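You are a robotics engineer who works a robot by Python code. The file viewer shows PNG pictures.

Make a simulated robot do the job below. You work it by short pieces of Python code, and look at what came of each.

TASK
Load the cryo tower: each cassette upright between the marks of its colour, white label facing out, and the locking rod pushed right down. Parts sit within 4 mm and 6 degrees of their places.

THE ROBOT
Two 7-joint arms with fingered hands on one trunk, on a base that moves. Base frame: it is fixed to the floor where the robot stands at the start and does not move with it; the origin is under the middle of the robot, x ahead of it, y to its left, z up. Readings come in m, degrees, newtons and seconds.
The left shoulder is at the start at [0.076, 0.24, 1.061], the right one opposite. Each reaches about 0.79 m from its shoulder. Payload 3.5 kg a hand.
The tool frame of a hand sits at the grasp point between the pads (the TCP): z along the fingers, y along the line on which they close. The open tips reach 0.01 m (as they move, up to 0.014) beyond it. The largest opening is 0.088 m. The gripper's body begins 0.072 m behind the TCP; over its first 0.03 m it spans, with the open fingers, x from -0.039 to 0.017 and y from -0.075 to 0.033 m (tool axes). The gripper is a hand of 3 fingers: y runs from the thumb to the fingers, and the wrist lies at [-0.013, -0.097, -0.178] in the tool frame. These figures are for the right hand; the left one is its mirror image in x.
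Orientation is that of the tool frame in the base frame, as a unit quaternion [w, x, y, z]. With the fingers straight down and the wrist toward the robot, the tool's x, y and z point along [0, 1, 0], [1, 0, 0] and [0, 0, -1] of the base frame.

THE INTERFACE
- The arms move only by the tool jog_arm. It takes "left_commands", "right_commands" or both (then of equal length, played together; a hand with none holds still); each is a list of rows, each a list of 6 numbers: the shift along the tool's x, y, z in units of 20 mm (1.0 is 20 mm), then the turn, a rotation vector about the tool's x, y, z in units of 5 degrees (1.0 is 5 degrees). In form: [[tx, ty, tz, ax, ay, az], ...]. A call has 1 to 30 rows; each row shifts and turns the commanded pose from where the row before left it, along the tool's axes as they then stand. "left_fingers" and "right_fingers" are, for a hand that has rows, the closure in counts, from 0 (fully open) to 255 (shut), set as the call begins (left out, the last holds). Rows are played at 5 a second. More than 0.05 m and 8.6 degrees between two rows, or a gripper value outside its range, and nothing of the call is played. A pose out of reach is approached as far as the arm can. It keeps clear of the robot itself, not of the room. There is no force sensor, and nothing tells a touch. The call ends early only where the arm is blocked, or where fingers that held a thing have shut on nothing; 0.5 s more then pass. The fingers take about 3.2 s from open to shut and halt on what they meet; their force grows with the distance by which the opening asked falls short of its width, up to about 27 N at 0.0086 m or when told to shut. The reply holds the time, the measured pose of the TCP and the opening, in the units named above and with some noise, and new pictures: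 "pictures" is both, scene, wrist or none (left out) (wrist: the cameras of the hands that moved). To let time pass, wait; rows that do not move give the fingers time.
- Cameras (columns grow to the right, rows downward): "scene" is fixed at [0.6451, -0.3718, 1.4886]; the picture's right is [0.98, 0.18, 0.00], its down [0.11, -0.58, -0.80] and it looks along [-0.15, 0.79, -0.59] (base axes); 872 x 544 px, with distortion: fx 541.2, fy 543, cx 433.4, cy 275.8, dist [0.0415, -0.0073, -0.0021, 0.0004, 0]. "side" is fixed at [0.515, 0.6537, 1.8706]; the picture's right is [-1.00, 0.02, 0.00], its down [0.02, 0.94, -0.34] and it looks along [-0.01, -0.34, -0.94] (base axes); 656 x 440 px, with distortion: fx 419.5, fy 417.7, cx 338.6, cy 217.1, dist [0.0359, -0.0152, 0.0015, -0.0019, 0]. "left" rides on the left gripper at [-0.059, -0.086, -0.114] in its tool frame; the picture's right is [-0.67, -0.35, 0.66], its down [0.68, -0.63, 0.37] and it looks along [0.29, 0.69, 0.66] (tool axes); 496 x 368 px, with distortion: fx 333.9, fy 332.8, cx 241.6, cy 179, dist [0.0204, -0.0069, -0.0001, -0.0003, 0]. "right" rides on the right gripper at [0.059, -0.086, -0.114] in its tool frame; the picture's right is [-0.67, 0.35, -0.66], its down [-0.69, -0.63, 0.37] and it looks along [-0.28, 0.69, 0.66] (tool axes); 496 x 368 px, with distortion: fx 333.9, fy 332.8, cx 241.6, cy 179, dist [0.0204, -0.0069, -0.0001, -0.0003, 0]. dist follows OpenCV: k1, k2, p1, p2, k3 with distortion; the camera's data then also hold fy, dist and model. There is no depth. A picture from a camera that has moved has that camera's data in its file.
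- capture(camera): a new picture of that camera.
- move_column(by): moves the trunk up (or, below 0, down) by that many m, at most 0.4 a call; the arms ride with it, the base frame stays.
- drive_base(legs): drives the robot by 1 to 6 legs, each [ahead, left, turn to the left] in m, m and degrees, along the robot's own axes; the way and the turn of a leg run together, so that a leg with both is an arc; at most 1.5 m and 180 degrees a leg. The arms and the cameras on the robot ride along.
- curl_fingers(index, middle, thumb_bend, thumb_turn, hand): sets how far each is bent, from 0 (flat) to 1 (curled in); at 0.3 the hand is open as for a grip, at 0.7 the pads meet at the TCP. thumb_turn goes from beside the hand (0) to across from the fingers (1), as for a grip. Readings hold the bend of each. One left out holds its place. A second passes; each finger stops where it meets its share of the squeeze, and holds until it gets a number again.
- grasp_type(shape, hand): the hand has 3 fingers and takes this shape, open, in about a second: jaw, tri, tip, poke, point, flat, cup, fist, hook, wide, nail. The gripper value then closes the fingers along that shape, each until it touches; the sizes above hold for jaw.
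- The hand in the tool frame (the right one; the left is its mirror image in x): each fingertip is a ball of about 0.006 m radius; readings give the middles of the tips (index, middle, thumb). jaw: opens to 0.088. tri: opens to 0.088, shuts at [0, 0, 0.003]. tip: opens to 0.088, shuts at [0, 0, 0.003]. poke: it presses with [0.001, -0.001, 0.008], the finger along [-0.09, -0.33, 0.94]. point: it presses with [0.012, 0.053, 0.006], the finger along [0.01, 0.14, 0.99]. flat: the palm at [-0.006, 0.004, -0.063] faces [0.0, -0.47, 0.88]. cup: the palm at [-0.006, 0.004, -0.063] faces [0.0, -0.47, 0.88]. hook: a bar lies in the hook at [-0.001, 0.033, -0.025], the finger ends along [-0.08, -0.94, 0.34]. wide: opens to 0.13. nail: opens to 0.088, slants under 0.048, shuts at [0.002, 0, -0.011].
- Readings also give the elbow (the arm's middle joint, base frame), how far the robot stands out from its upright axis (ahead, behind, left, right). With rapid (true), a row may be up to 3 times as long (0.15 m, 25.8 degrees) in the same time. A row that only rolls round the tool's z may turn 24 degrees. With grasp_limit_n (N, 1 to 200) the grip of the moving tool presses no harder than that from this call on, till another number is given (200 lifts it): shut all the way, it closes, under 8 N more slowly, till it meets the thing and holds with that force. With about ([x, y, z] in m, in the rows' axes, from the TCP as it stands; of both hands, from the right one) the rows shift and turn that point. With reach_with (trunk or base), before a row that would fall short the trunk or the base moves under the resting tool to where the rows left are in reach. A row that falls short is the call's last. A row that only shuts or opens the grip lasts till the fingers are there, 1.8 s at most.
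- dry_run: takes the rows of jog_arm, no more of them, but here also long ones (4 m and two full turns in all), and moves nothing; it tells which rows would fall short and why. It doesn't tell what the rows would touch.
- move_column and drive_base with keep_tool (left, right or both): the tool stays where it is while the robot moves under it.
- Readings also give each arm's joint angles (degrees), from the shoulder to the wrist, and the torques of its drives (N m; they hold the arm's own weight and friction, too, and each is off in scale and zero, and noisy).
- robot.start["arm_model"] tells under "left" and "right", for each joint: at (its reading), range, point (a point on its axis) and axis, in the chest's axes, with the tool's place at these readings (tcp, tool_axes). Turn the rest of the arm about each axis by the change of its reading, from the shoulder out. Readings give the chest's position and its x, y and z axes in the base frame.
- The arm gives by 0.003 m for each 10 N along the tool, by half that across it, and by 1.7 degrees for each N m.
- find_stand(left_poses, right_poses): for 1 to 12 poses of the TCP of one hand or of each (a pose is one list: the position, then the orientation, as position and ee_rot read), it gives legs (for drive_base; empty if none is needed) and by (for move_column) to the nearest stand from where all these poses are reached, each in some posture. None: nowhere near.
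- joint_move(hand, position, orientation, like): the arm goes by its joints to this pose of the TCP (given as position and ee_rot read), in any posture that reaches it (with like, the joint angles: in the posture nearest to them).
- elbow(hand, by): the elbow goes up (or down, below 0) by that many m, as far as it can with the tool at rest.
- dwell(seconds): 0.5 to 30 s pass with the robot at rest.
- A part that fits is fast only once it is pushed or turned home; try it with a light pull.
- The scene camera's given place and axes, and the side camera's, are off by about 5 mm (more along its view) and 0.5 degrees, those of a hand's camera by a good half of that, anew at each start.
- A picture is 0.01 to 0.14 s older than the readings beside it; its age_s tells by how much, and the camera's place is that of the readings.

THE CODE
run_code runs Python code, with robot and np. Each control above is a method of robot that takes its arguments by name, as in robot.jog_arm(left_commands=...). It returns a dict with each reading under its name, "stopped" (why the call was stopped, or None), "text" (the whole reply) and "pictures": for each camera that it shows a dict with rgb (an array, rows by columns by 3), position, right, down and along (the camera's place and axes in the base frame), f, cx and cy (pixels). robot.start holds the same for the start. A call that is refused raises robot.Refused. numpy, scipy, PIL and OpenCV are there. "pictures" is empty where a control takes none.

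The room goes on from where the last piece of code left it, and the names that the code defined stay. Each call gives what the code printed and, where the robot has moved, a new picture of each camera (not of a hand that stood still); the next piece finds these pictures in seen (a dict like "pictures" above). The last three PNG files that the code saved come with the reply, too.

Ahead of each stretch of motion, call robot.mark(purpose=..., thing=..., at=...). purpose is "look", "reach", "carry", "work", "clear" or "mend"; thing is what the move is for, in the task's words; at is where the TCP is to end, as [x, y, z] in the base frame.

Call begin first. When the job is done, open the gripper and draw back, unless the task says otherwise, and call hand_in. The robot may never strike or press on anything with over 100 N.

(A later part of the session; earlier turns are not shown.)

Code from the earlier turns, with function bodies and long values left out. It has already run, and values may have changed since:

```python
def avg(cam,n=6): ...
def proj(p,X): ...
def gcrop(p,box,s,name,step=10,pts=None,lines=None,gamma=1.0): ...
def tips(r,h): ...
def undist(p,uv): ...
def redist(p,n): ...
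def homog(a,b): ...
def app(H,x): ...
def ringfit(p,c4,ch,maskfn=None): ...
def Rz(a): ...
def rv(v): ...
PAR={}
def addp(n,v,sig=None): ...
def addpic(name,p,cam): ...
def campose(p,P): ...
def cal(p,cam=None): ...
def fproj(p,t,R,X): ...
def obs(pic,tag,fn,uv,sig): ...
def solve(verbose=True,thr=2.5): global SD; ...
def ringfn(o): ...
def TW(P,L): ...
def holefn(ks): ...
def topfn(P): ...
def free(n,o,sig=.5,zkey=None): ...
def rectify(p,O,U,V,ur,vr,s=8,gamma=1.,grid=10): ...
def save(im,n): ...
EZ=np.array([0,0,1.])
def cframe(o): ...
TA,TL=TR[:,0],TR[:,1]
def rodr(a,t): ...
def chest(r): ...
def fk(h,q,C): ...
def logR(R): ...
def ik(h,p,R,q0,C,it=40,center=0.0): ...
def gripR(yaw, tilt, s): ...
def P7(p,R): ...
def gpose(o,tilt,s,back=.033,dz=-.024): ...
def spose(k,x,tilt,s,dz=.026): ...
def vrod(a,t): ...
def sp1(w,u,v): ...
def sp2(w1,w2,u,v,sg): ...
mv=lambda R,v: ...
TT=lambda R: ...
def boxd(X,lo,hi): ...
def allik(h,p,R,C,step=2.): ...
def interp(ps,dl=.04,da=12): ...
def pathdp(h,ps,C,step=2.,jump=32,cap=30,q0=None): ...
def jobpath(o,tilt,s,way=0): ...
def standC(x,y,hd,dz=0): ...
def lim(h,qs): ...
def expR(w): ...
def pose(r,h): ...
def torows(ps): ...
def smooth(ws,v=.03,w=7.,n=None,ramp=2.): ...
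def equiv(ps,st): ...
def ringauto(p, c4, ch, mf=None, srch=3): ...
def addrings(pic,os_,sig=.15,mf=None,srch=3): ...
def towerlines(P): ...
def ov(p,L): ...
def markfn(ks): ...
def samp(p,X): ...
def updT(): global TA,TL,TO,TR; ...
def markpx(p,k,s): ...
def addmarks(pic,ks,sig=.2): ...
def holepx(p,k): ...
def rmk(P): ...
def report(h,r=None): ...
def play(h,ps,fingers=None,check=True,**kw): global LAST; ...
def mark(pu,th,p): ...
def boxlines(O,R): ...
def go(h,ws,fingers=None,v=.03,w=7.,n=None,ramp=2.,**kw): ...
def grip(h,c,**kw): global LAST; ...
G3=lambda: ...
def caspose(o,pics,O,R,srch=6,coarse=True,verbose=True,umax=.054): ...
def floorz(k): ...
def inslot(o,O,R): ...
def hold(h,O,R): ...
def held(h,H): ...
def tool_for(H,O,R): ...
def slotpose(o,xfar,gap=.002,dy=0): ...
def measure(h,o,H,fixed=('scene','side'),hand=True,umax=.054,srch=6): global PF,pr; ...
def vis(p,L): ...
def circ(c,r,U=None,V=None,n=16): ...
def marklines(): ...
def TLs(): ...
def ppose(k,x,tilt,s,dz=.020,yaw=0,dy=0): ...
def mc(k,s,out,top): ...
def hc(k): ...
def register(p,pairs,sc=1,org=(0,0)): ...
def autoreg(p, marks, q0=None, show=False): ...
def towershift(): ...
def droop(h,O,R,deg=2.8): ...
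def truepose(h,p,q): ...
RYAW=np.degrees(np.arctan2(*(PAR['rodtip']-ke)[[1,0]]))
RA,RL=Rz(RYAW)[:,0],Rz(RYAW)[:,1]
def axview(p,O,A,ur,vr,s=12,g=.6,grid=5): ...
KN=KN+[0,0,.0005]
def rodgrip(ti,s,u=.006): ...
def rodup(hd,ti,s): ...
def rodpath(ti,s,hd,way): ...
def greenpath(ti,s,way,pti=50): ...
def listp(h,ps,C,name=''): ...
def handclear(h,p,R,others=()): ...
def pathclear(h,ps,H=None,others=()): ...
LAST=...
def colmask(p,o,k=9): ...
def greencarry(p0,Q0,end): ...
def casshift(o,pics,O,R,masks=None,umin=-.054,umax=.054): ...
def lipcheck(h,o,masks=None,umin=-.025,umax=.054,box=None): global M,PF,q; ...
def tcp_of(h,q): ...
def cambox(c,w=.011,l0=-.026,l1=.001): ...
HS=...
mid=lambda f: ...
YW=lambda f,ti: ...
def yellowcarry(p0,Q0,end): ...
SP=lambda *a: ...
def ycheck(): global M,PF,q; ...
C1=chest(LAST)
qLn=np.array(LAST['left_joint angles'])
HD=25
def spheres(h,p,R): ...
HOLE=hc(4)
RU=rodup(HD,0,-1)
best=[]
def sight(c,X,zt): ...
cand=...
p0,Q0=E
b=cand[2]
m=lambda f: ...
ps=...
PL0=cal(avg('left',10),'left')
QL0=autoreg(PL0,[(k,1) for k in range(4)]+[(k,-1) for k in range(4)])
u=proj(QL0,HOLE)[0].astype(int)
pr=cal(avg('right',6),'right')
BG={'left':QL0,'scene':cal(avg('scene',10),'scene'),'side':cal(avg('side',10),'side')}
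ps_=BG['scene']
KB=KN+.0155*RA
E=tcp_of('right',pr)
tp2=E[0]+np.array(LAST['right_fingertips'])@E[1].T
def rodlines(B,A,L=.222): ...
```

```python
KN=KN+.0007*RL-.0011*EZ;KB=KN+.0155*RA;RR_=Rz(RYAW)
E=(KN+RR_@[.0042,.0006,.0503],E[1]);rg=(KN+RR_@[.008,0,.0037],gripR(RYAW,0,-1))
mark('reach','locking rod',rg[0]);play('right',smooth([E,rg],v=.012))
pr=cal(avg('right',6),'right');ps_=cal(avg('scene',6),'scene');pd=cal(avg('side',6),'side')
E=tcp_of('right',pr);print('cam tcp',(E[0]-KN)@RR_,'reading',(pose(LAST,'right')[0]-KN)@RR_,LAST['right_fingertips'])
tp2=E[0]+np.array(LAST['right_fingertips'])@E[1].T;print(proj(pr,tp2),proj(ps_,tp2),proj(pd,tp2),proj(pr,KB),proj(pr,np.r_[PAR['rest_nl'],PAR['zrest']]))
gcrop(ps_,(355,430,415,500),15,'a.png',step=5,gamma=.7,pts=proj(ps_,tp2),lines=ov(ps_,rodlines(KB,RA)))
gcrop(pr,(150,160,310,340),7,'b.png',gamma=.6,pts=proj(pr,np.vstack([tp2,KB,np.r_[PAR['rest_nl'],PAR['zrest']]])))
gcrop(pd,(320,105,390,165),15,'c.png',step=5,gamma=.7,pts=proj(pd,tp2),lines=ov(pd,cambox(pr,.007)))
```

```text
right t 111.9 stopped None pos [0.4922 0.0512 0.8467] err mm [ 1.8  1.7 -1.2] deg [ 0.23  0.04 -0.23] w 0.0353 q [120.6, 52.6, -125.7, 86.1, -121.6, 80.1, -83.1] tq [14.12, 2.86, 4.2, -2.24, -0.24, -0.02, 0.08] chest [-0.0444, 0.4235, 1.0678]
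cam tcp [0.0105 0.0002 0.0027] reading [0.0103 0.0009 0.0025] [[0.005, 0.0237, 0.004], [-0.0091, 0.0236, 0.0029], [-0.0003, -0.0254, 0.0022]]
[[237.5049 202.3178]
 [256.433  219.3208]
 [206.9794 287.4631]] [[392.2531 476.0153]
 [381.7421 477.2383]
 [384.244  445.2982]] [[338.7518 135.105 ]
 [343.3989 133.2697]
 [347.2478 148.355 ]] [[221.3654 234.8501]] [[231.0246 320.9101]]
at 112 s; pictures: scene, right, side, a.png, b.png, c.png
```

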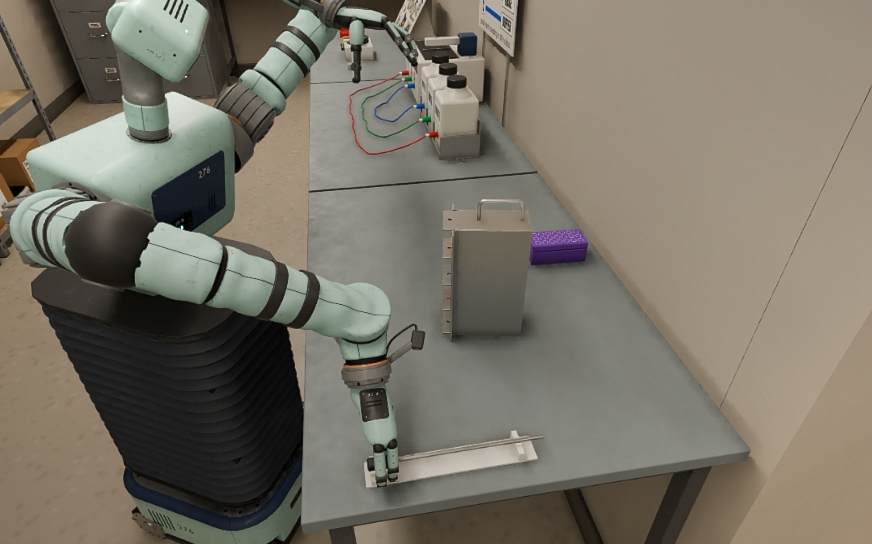

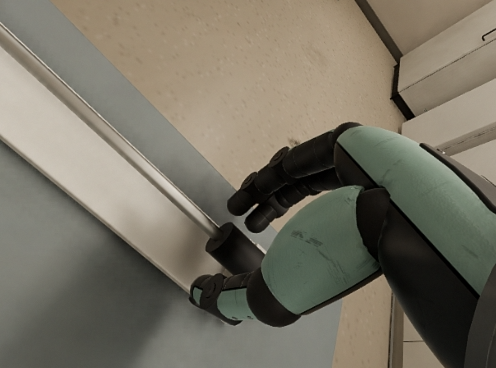

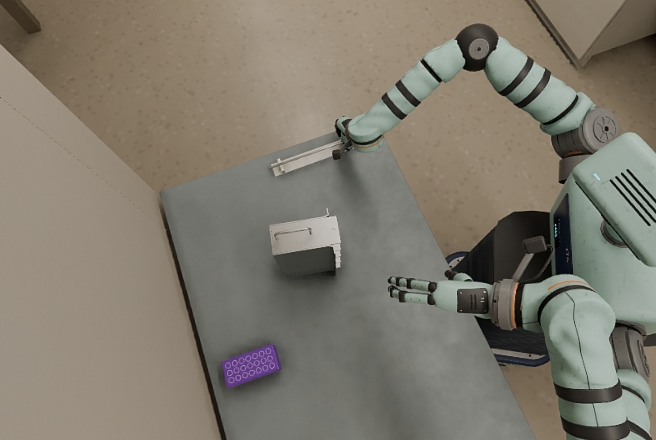

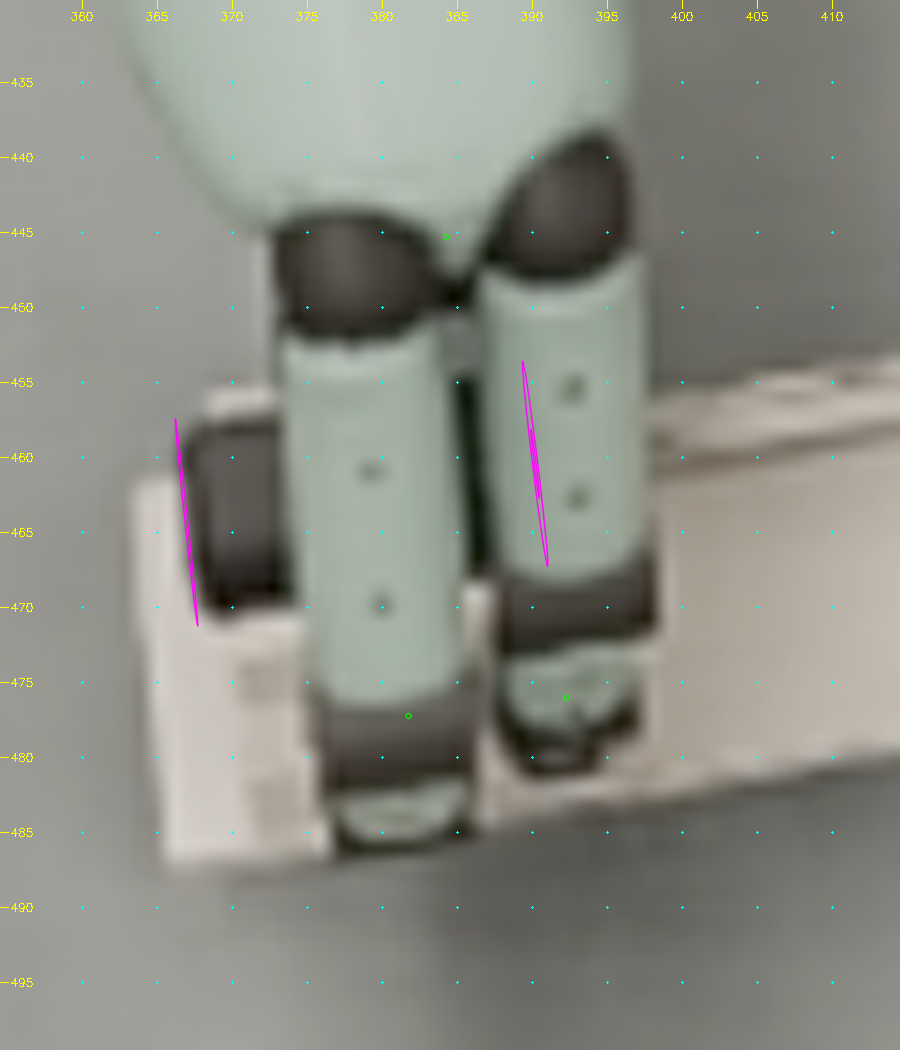

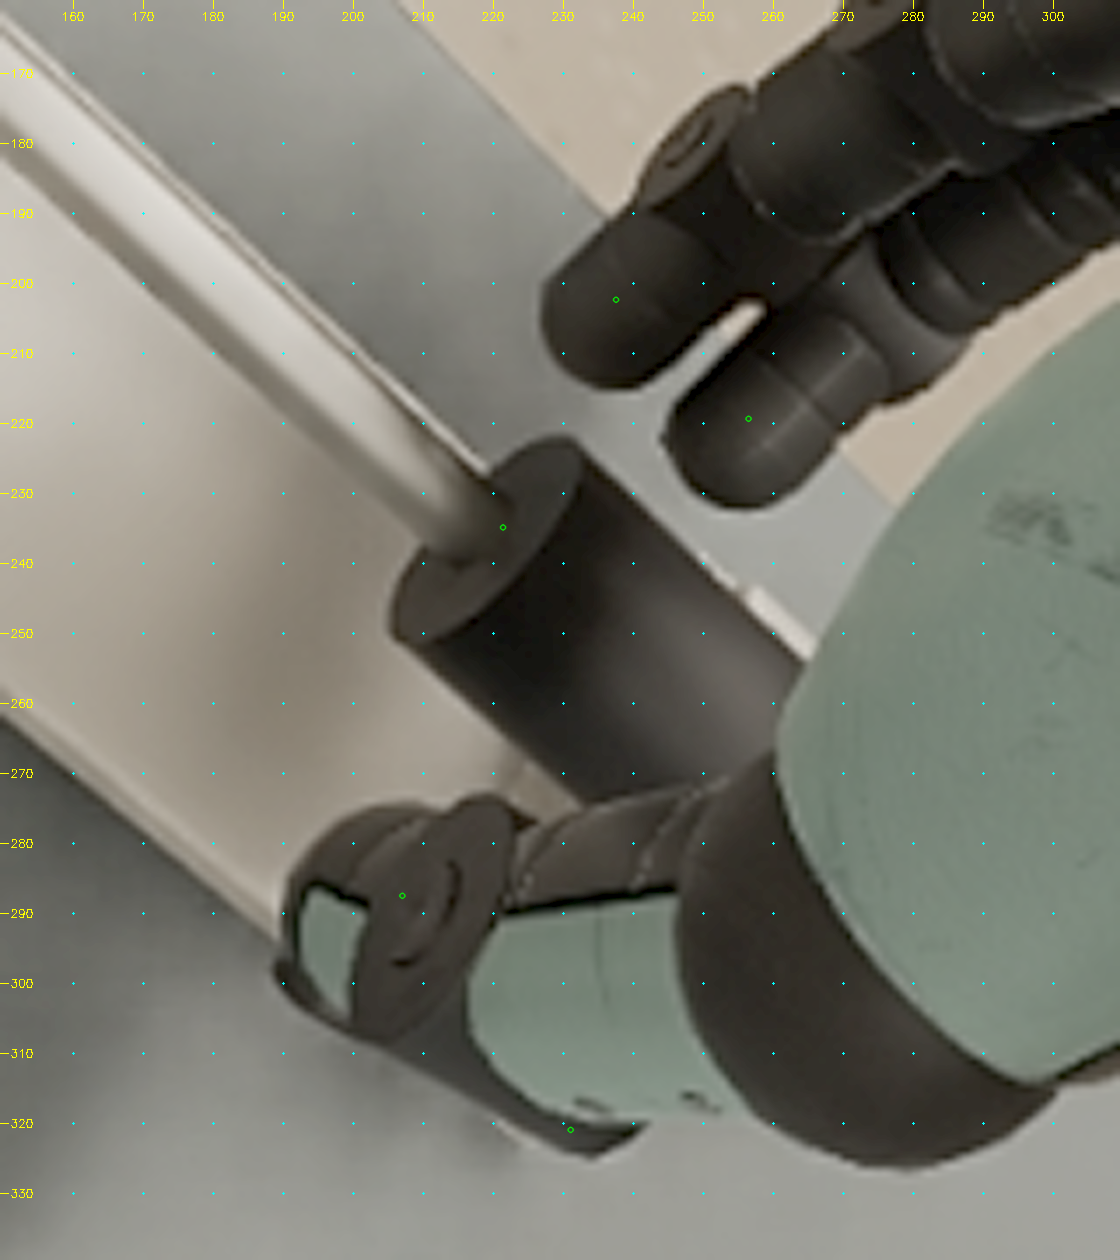

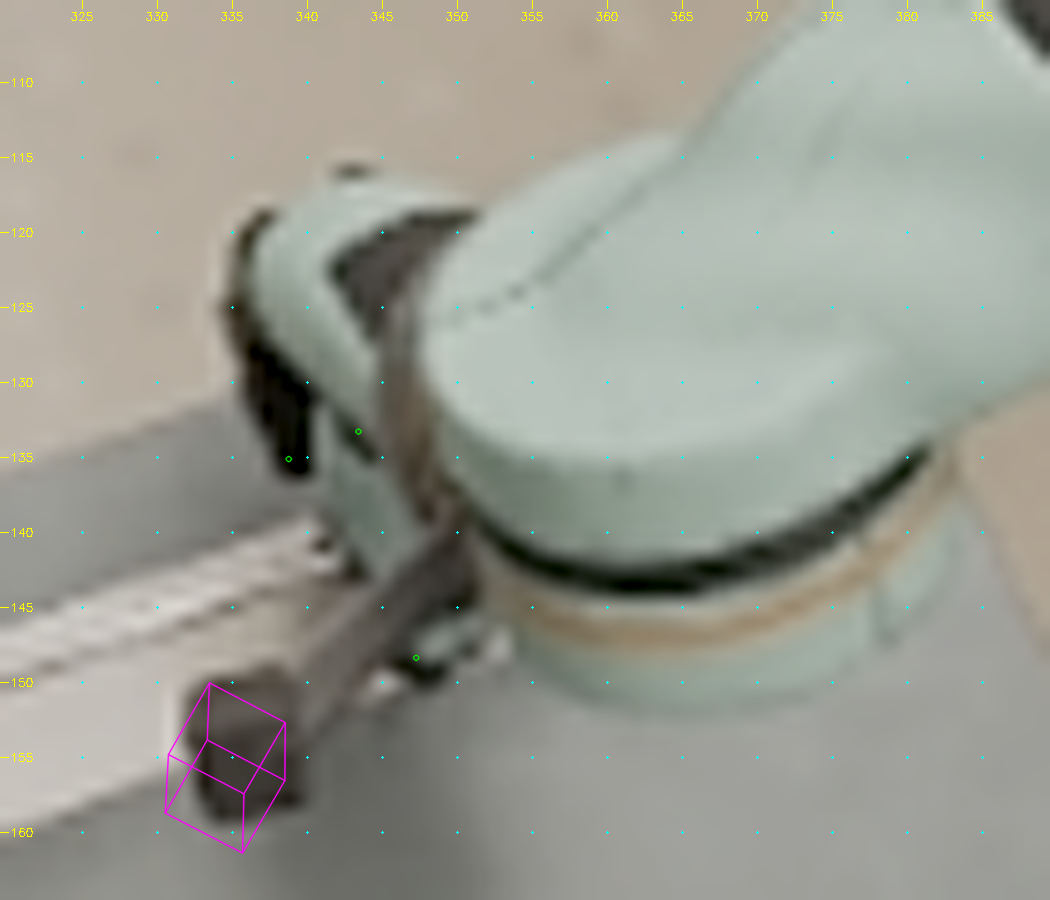

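```python
p0,Q0=E;sh=RR_@[-.001,.0003,.0006]
play('right',[(p0,Q0),(p0+.6*sh,Q0)]+[(p0+sh,Q0)]*7,fingers=255);print(LAST['right_fingertips'],LAST['right_bend'])
pr=cal(avg('right',6),'right');ps_=cal(avg('scene',6),'scene');PR_grip=pr
E=tcp_of('right',pr);print('cam tcp',(E[0]-KN)@RR_,'reading',(pose(LAST,'right')[0]-KN)@RR_)
tp2=E[0]+np.array(LAST['right_fingertips'])@E[1].T
gcrop(ps_,(355,420,555,500),7,'a.png',step=10,gamma=.8,pts=proj(ps_,np.vstack([tp2,PAR['rodtip']]+[np.r_[PAR[n],PAR['zrest']] for n in['rest_nl','rest_nr','rest_fl','rest_fr']])),lines=ov(ps_,rodlines(KB,RA)))
gcrop(pr,(150,160,310,340),7,'b.png',gamma=.5,pts=proj(pr,np.vstack([tp2,KB])))
```

```text
right t 114.9 stopped None pos [0.4917 0.0509 0.8465] err mm [ 0.1  0.4 -1. ] deg [ 0.16 -0.07 -0.14] w 0.0072 q [120.6, 52.8, -125.7, 86.3, -121.7, 80.1, -82.9] tq [14.06, 3.18, 4.09, -2.22, -0.17, 0.11, 0.06] chest [-0.0443, 0.4236, 1.0678]
[[0.004, 0.0089, 0.0035], [-0.0105, 0.0101, 0.0029], [-0.0008, -0.0141, 0.0021]] [0.66, 0.66, 0.63, 1.0]
cam tcp [0.0087 0.0001 0.0027] reading [0.0097 0.0008 0.0023]
at 115 s; pictures: scene, right, side, a.png, b.png
```

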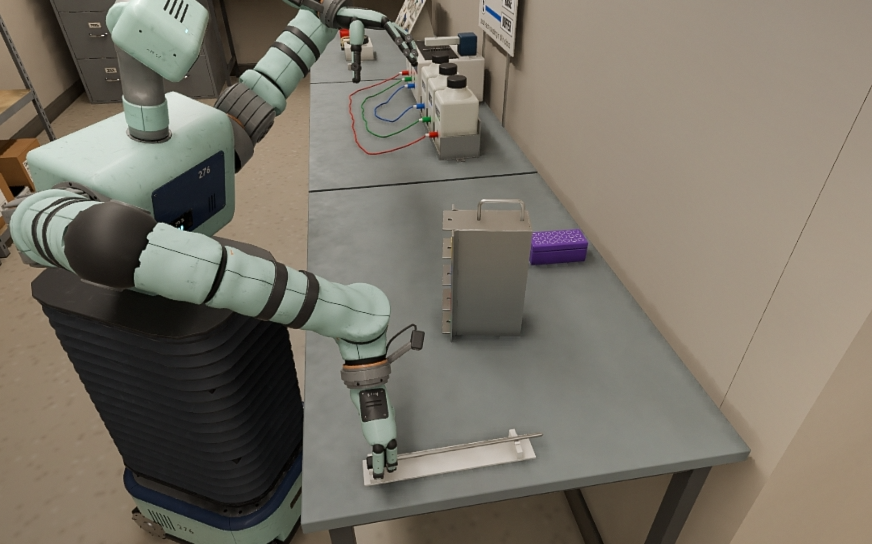

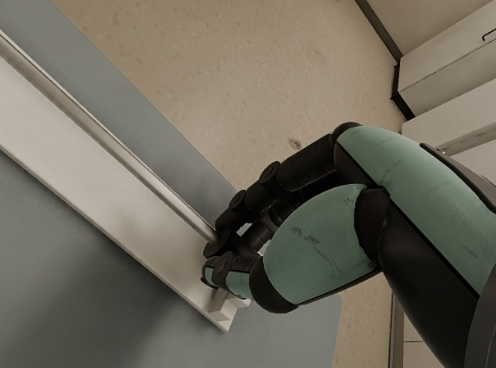

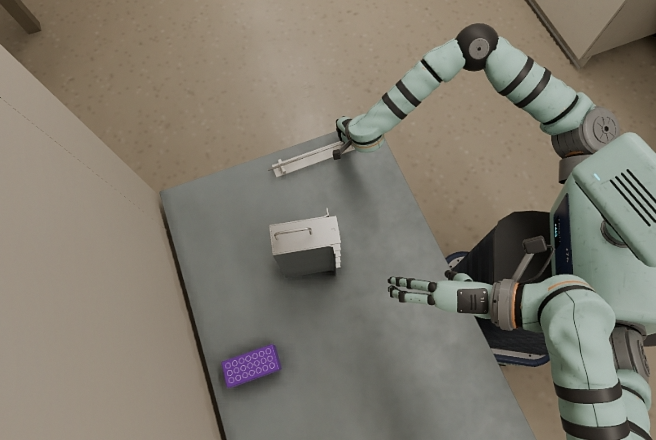

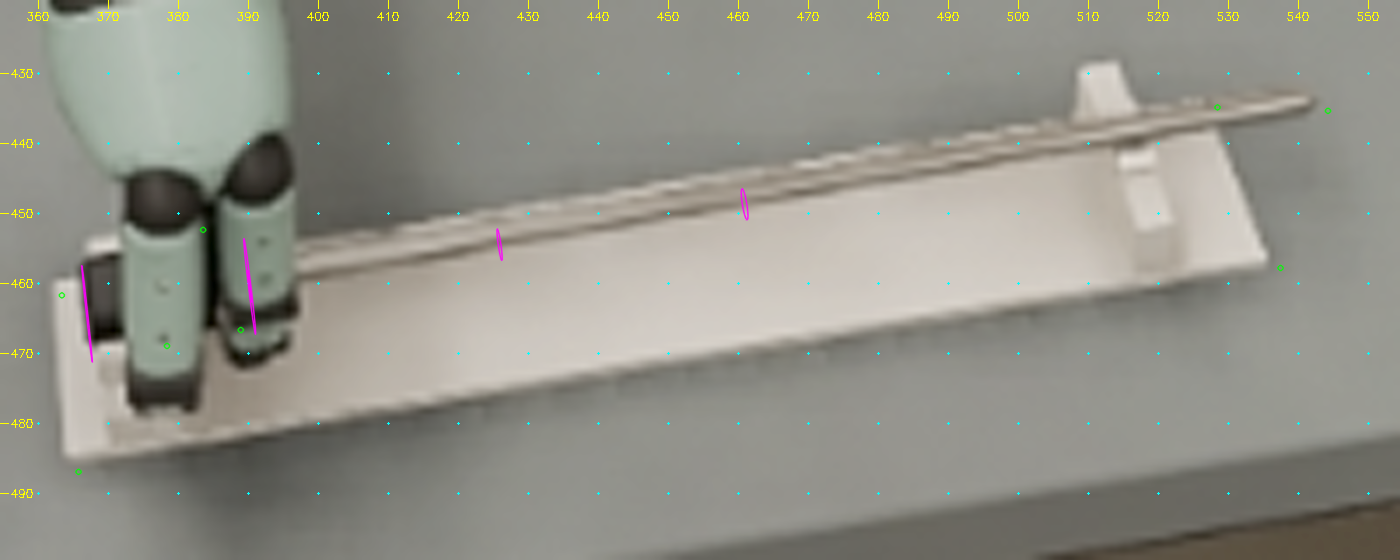

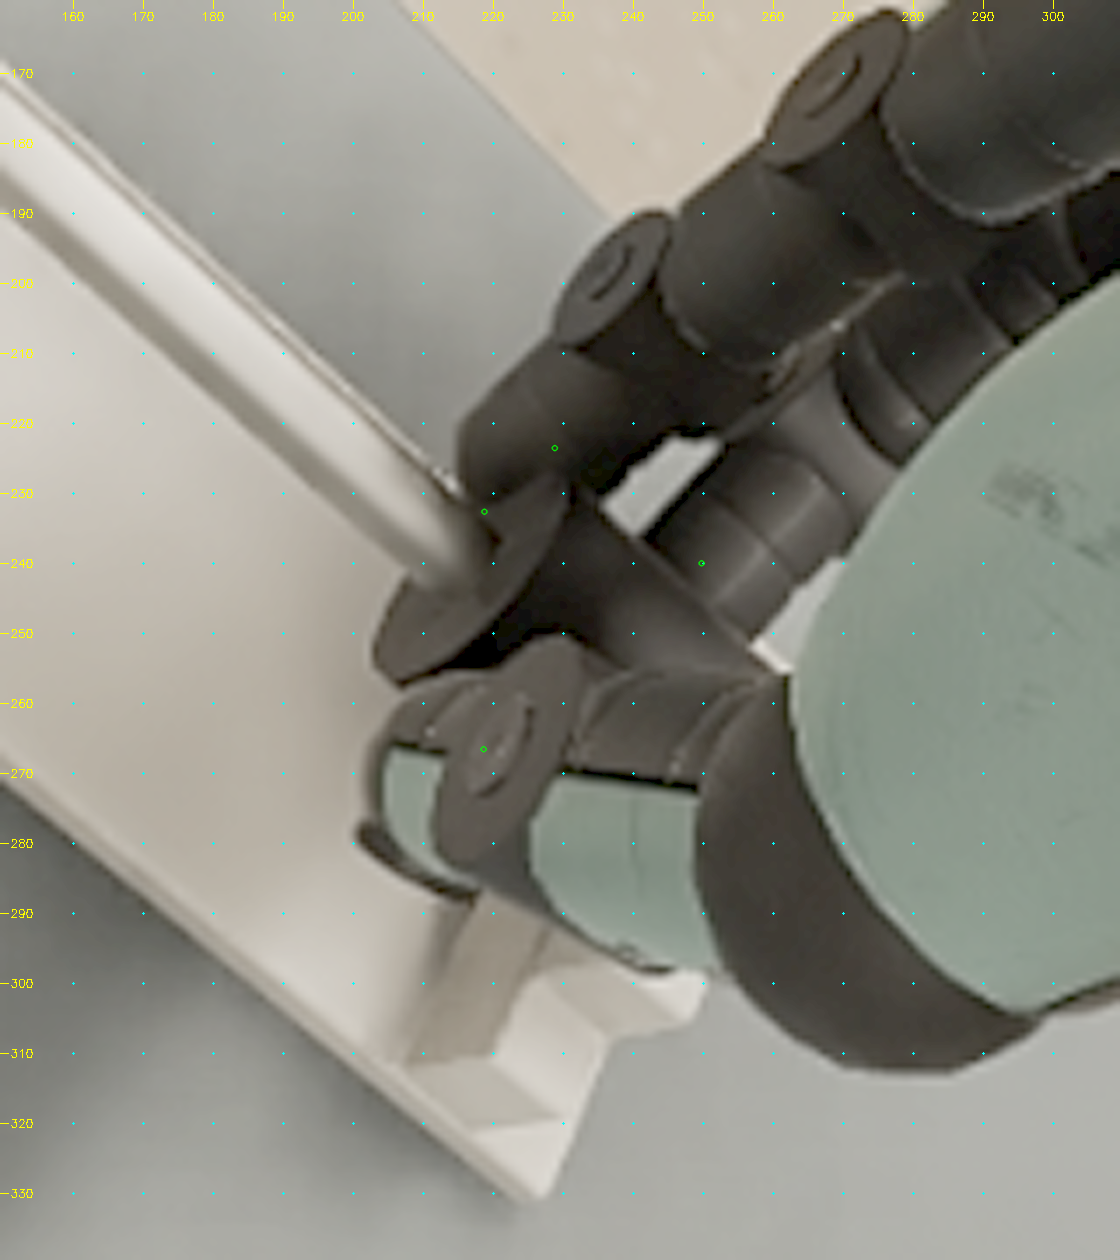

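```python
mark('carry','locking rod',HOLE+[0,0,.24])
p0,Q0=E;play('right',smooth([(p0,Q0),(p0+[0,0,.016],Q0)],v=.006));print(LAST['right_fingertips'])
pr=cal(avg('right',6),'right');ps_=cal(avg('scene',6),'scene');pd=cal(avg('side',6),'side')
E=tcp_of('right',pr);print('cam tcp',(E[0]-KN)@RR_)
tp2=E[0]+np.array(LAST['right_fingertips'])@E[1].T
gcrop(ps_,(355,410,555,500),7,'a.png',step=10,gamma=.8,pts=proj(ps_,np.vstack([PAR['rodtip']+RR_@[-.001,.0025,.016]]+[np.r_[PAR[n],PAR['zrest']] for n in['rest_nl','rest_nr','rest_fl','rest_fr']])))
gcrop(pr,(150,160,310,340),7,'b.png',gamma=.5)
gcrop(pd,(255,120,375,185),10,'c.png',pts=proj(pd,PAR['rodtip']+RR_@[-.001,.0025,.016]))
```

```text
right t 116.9 stopped None pos [0.4909 0.0507 0.8626] err mm [-0.1  0.8 -0.3] deg [ 0.14  0.11 -0.09] w 0.0072 q [122.4, 53.4, -125.8, 86.5, -120.8, 81.3, -84.8] tq [13.94, 2.6, 4.47, -2.65, -0.18, 0.04, 0.04] chest [-0.0444, 0.4236, 1.0678]
[[0.004, 0.0089, 0.0035], [-0.0105, 0.0101, 0.0029], [-0.0008, -0.0141, 0.0021]]
cam tcp [0.0097 0.0001 0.0176]
at 117 s; pictures: scene, right, side, a.png, b.png, c.png
```

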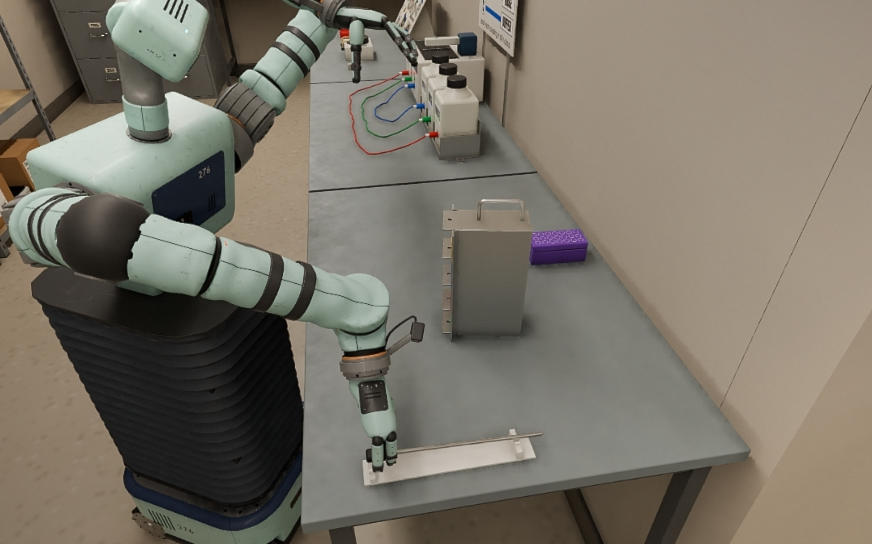

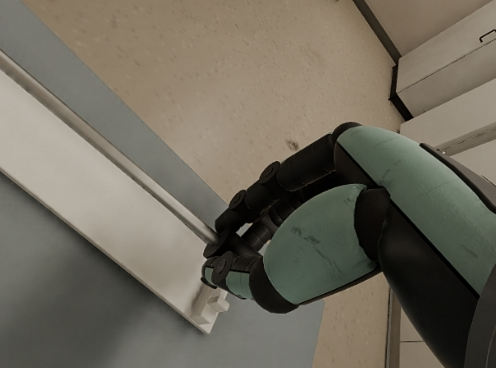

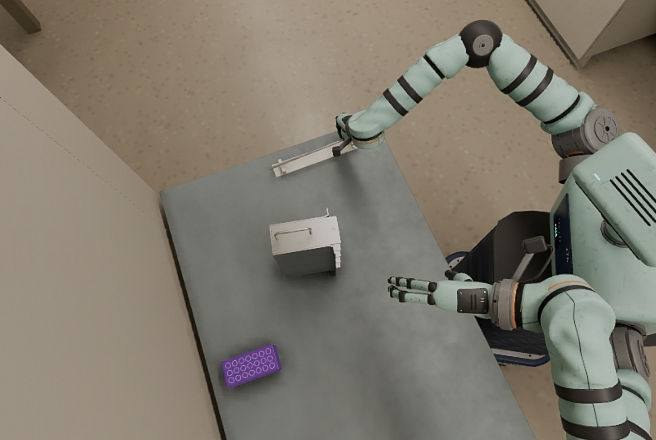

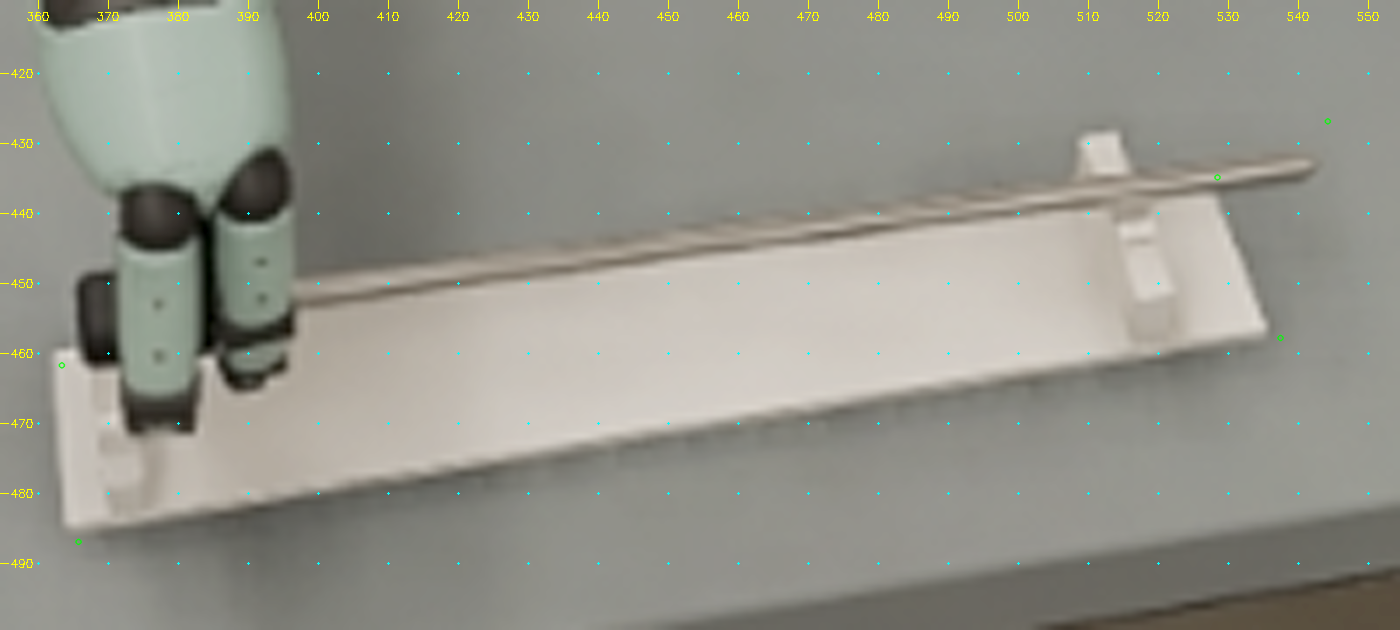

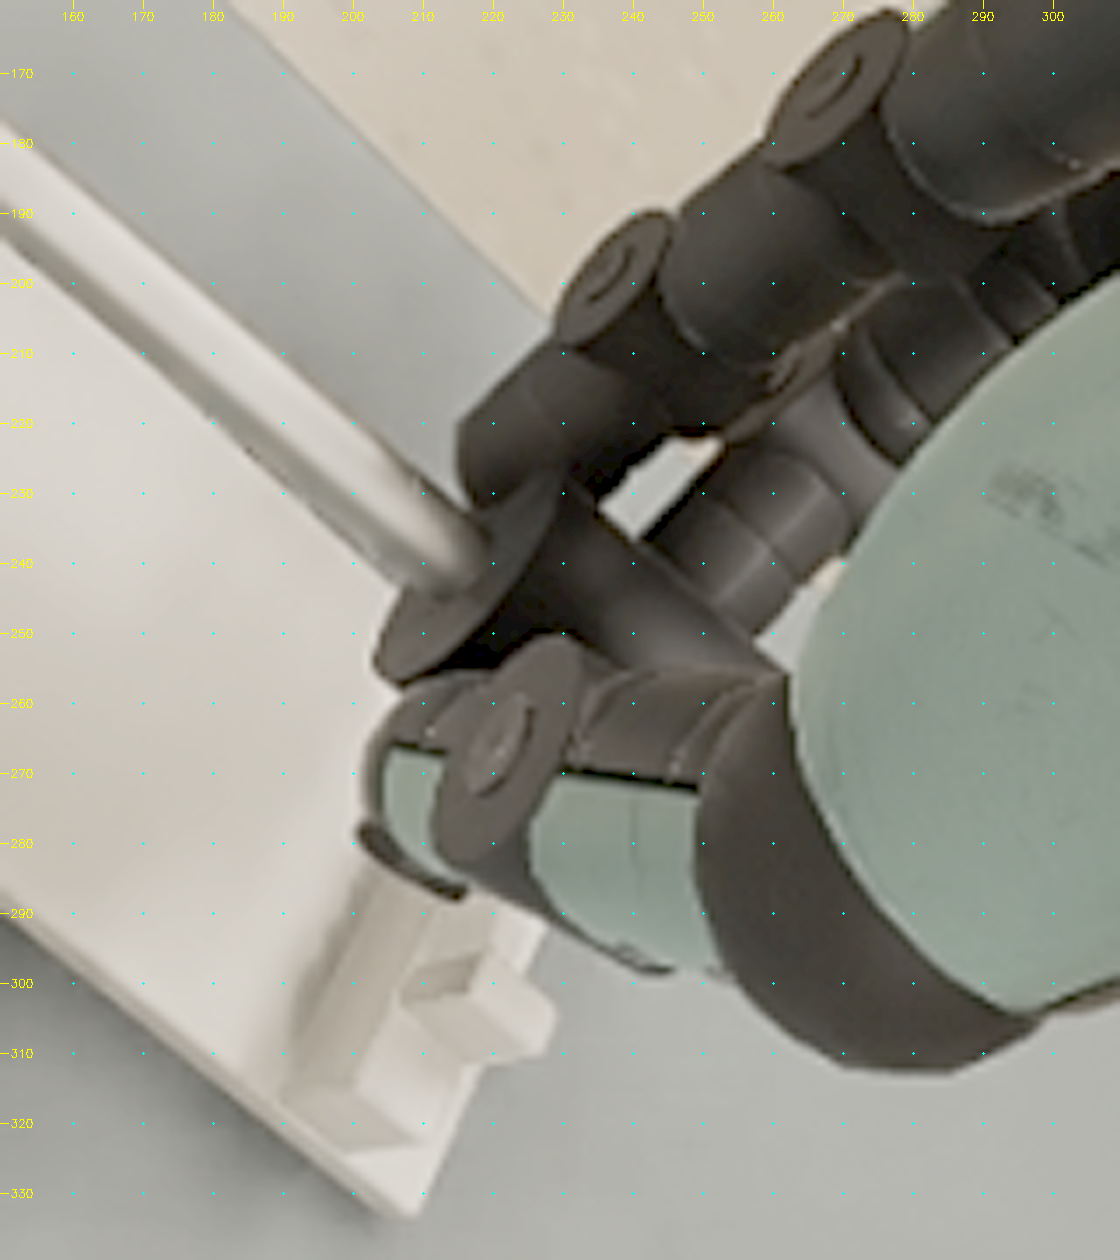

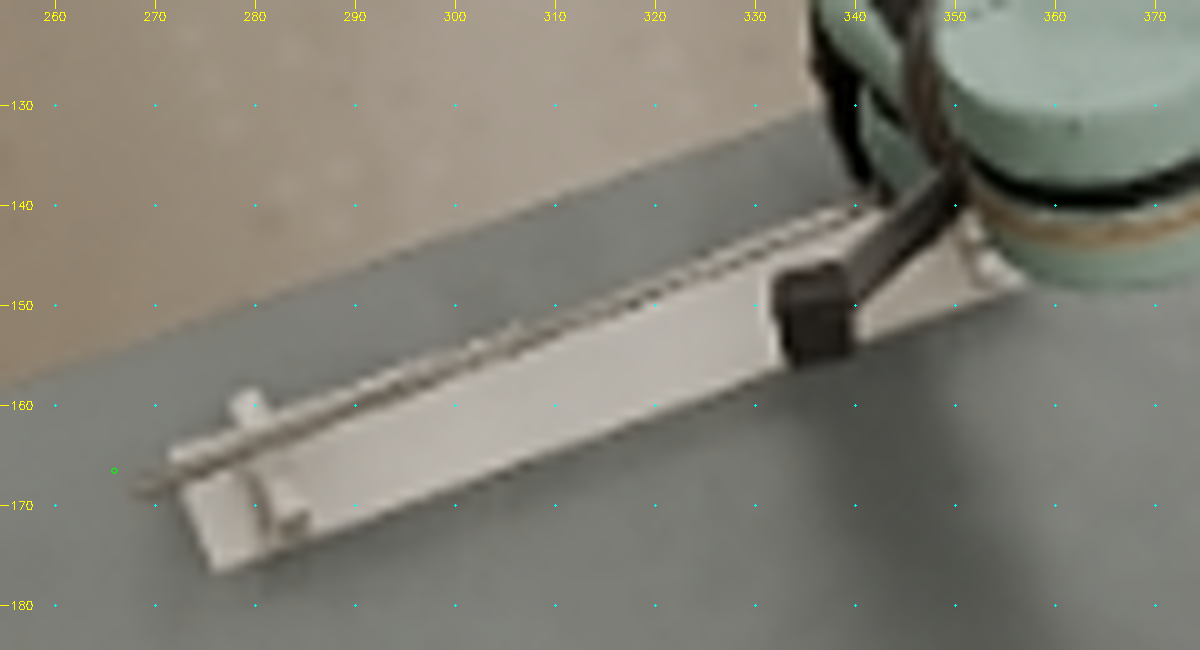

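```python
C1=chest(LAST);qRn=np.array(LAST['right_joint angles']);p0,Q0=E
B_t=np.array([.004,-.0025,.0025]);A_t=np.array([np.cos(np.radians(2)),0,np.sin(np.radians(2))]);RLEN=.2225
def rodtool(tip,hd,B_t,A_t):
    Q=rodup(hd,0,-1);a=Q@A_t;w=np.cross(a,-EZ);Q=expR(w/np.linalg.norm(w)*np.arcsin(np.linalg.norm(w)))@Q
    return tip+RLEN*EZ-Q@B_t,Q
end=rodtool(HOLE+[0,0,.016],HD,B_t,A_t)
LS=spheres('left',*pose(LAST,'left'))
def rodws(fr):
    tot=(HD+180-RYAW);ws=[(p0,Q0)]
    for th,ph,pp in fr: ws.append((np.array(pp),expR(np.radians(th)*RL)@expR(-np.radians(ph*tot)*RA)@Q0))
    return ws+[end]
for fr in([(12,.0,[.492,.052,.935]),(42,.2,[.49,.075,1.07]),(70,.52,[.49,.14,1.2]),(86,.85,[.505,.26,1.283])],
          [(10,.03,[.492,.052,.93]),(35,.28,[.48,.075,1.07]),(62,.58,[.48,.14,1.2]),(84,.88,[.505,.26,1.283])]):
    ps=smooth(rodws(fr),v=[.016,.024,.026,.026,.022],w=7.6,ramp=3);T=np.array([p+R@(B_t+RLEN*A_t) for p,R in ps])
    v,qs=pathdp('right',ps+[(end[0]-[0,0,z],end[1]) for z in np.arange(.03,.25,.03)],C1,step=1,jump=30,q0=qRn)
    print(len(ps),'margin',v,'left hand gap',min((np.linalg.norm(spheres('right',*x)[:,None]-LS[None],axis=2)-HS[:,3:]-HS[:,3]).min() for x in ps));pathclear('right',ps);print(T[::3])
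    if v>0: print(np.round(qs[::4]))
    print(robot.dry_run(right_commands=torows(ps[::2]+[end,(end[0]-[0,0,.12],end[1]),(end[0]-[0,0,.24],end[1])]))['text'])
```

```text
41 margin -1 left hand gap 0.11170956375222667
{'tower': (63.5, 'row13', 15), 'table': (29.8, 'row0', 1), 'wall': (359.5, 'row40', 2)}
[[0.7021 0.1344 0.8515]
 [0.7011 0.1341 0.8595]
 [0.6965 0.1337 0.8753]
 [0.6806 0.1352 0.8857]
 [0.652  0.13   0.8974]
 [0.6349 0.1339 0.927 ]
 [0.6126 0.1443 0.9513]
 [0.5854 0.1525 0.9719]
 [0.5583 0.1614 0.9931]
 [0.5408 0.1875 1.022 ]
 [0.5319 0.2266 1.0479]
 [0.5301 0.2693 1.058 ]
 [0.5287 0.3204 1.0587]
 [0.5257 0.3715 1.0588]]
right hand would fall short: row 11, 12, 13, 14, 15, 16, 17, 18, 19, 20, 21, 22, 23 (row 11: joint 3, 5 at its end (1 is at the shoulder); short by 0.02 m and 10.0 degrees; another posture of the arm reaches the last pose; with reach_with the robot looks for a place from which the rows are in reach)
right fingertips at the last pose, as now bent (base frame): [[0.519, 0.389, 1.04], [0.518, 0.389, 1.056], [0.527, 0.367, 1.046]]
39 margin -1 left hand gap 0.11170956375222658
{'tower': (74.0, 'row11', 15), 'table': (29.8, 'row0', 1), 'wall': (359.5, 'row38', 2)}
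[[0.7021 0.1344 0.8515]
 [0.7011 0.1344 0.8615]
 [0.6975 0.1332 0.8812]
 [0.6819 0.1346 0.8988]
 [0.6586 0.1328 0.9194]
 [0.6434 0.1397 0.9494]
 [0.6228 0.1516 0.9737]
 [0.5965 0.1634 0.9935]
 [0.5667 0.1821 1.0129]
 [0.5463 0.2158 1.0393]
 [0.5377 0.2557 1.0576]
 [0.5349 0.3022 1.059 ]
 [0.5274 0.3583 1.0589]]
right hand would fall short: row 9, 10, 11, 12, 13, 14, 15, 16, 17, 18, 19, 20, 21, 22 (row 9: joint 3, 5 at its end (1 is at the shoulder); short by 0.03 m and 13.0 degrees; another posture of the arm reaches the last pose; with reach_with the robot looks for a place from which the rows are in reach)
right fingertips at the last pose, as now bent (base frame): [[0.519, 0.389, 1.04], [0.518, 0.39, 1.056], [0.527, 0.367, 1.046]]
at 117 s; pictures: scene, side
```

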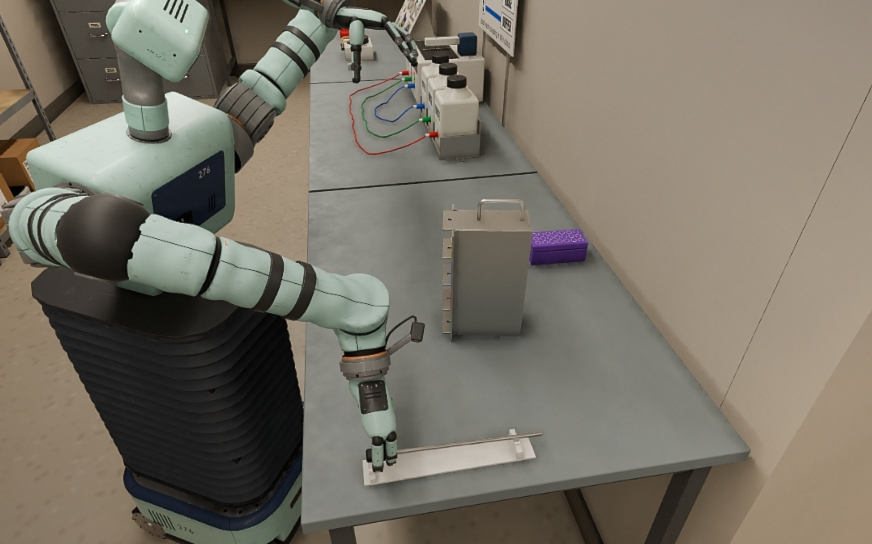

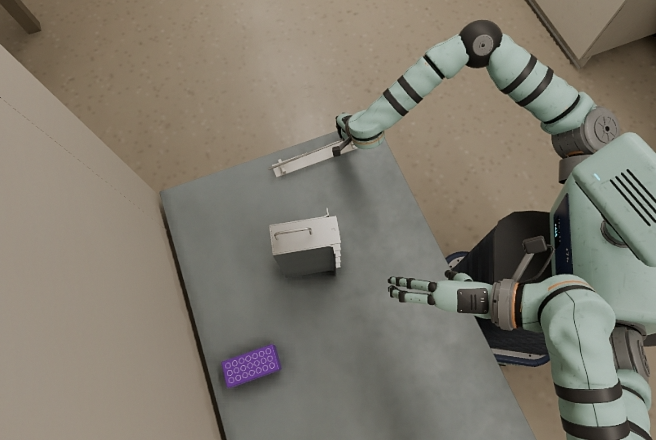

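```python
print(qRn)
listp('right',(p0,Q0),C1,'now')
for hd in(-20,0,25,45,70,90,110):
    e=rodtool(HOLE+[0,0,.016],hd,B_t,A_t);listp('right',e,C1,'hd%d top'%hd);listp('right',(e[0]-[0,0,.235],e[1]),C1,'     low')
for hd in(0,25,45):
  for way in(1,-1):
    e=rodtool(HOLE+[0,0,.016],hd,B_t,A_t);w=logR(e[1]@Q0.T)
    if w[2]*way<0: w=w*(1-2*np.pi/np.linalg.norm(w))
    ws=[(p0,Q0)]+[(np.array(pp),expR(w*f)@Q0) for f,pp in[(.02,p0+[0,0,.04]),(.33,[.45,.06,1.1]),(.67,[.45,.12,1.25]),(.95,[.5,.28,1.29])]]+[e]
    ps=smooth(ws,v=.026,w=7.6);v,qs=pathdp('right',ps+[(e[0]-[0,0,z],e[1]) for z in np.arange(.03,.25,.03)],C1,step=1,jump=30,q0=qRn)
    print(hd,way,len(ps),v,robot.dry_run(right_commands=torows(ps[::2]+[e,(e[0]-[0,0,.12],e[1]),(e[0]-[0,0,.24],e[1])]))['text'][:170])
    if v>0: print(np.round(qs[::4]))
```

```text
[ 122.4   53.4 -125.8   86.5 -120.8   81.3  -84.8]
now:  m33 [115, 57, -114, 86, -131, 90, -90] m29 [118, 56, -117, 86, 104, -88, 143] m6 [125, -17, 131, 86, 52, 48, -164] m26 [63, 4, 16, 85, 13, -137, 94]
hd-20 top:  m10 [140, 47, -86, 95, -153, 59, 161] m50 [108, 28, -35, 93, 51, -88, -14] m12 [98, -11, 6, 93, 145, 98, 68] m12 [98, -11, 6, 93, 25, -98, -52]
     low:  m13 [56, -9, -17, 109, 151, 71, 84] m34 [66, 12, -33, 109, 15, -76, -28]
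hd0 top:  m30 [126, 54, -70, 95, -134, 37, 142] m50 [99, 28, -22, 94, 66, -73, -41] m5 [101, -17, 27, 94, 159, 104, 42] m22 [96, 0, 7, 94, 55, -96, -59]
     low:  m22 [137, 44, -125, 111, 142, 53, -129] m34 [59, 11, -19, 110, 43, -62, -62]
hd25 top:  m62 [101, 39, -29, 82, -98, 54, 69] m57 [98, 35, -22, 82, 107, -60, -80] m24 [96, 13, 6, 81, -140, 89, 53] m35 [96, 13, 6, 81, 92, -89, -75]
     low:  m45 [63, 24, -18, 98, -116, 55, 53] m45 [63, 24, -18, 98, 93, -55, -97] m20 [60, -2, 6, 98, -143, 86, 33] m21 [60, -2, 6, 98, 87, -86, -97]
hd45 top:  m46 [123, 50, -77, 62, -15, 61, 10] m35 [101, 23, -4, 61, 129, -89, -96] m41 [101, 18, 4, 61, -114, 96, 30] m40 [101, 18, 4, 61, 123, -96, -93]
     low:  m63 [78, 41, -42, 80, -54, 55, 13] m38 [68, 19, -9, 80, 126, -81, -114] m32 [68, 9, 3, 80, -118, 94, 15] m32 [68, 9, 3, 80, 119, -94, -108]
hd70 top: 
     low:  m25 [106, 33, -91, 40, -19, 106, -39] m23 [102, 33, -82, 40, -140, -106, -149] m24 [87, 9, 11, 39, -132, 134, -28] m21 [88, 6, 22, 39, 143, -142, -103]
hd90 top: 
     low: 
hd110 top: 
     low: 
0 1 31 -1 right hand would fall short: row 17, 18 (row 17: joint 5, 7 at its end (1 is at the shoulder); short by 0.051 m and 1.0 degrees; another posture of the arm reaches the la
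0 -1 35 13.0 every row is in reach
right fingertips at the last pose, as now bent (base frame): [[0.524, 0.389, 1.04], [0.524, 0.39, 1.056], [0.523, 0.366, 1.046]]
[[ 117.   56. -116.   86. -129.   89.  -89.]
 [ 124.   59. -114.   82. -119.   97.  -98.]
 [ 132.   63. -114.   69. -101.  113. -105.]
 [ 136.   63. -116.   53.  -90.  132. -106.]
 [ 140.   63. -121.   44.  -71.  138.  -92.]
 [ 144.   73. -115.   58.  -44.  111.  -48.]
 [ 148.   81. -112.   81.  -23.   67.   -5.]
 [ 153.   74. -114.   98.  -11.   16.   37.]
 [ 157.   57. -117.   97.   19.  -10.   36.]
 [ 149.   54. -112.  103.   11.  -24.   48.]
 [ 133.   52. -110.  111.   -1.  -41.   57.]]
25 1 34 -1 right hand would fall short: row 7, 8, 9, 10, 11, 12, 13, 14, 15, 16, 17, 18, 19 (row 7: joint 3, 5 at its end (1 is at the shoulder); short by 0.036 m and 13.0 degrees; 
25 -1 32 -1 right hand would fall short: row 7, 8, 9, 10, 11, 12 (row 7: joint 3, 6 at its end (1 is at the shoulder); short by 0.041 m and 13.0 degrees; another posture of the arm r
45 1 35 -1 right hand would fall short: row 6, 7, 8, 9, 10, 11, 12, 13, 14, 15, 16, 17, 18, 19, 20 (row 6: joint 3, 5 at its end (1 is at the shoulder); short by 0.037 m and 14.0 de
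45 -1 31 -1 right hand would fall short: row 6, 7, 8, 9, 10, 11, 12, 13, 14, 15, 16, 17, 18 (row 6: joint 3, 6 at its end (1 is at the shoulder); short by 0.026 m and 8.0 degrees; an
at 117 s; pictures: scene, side
```

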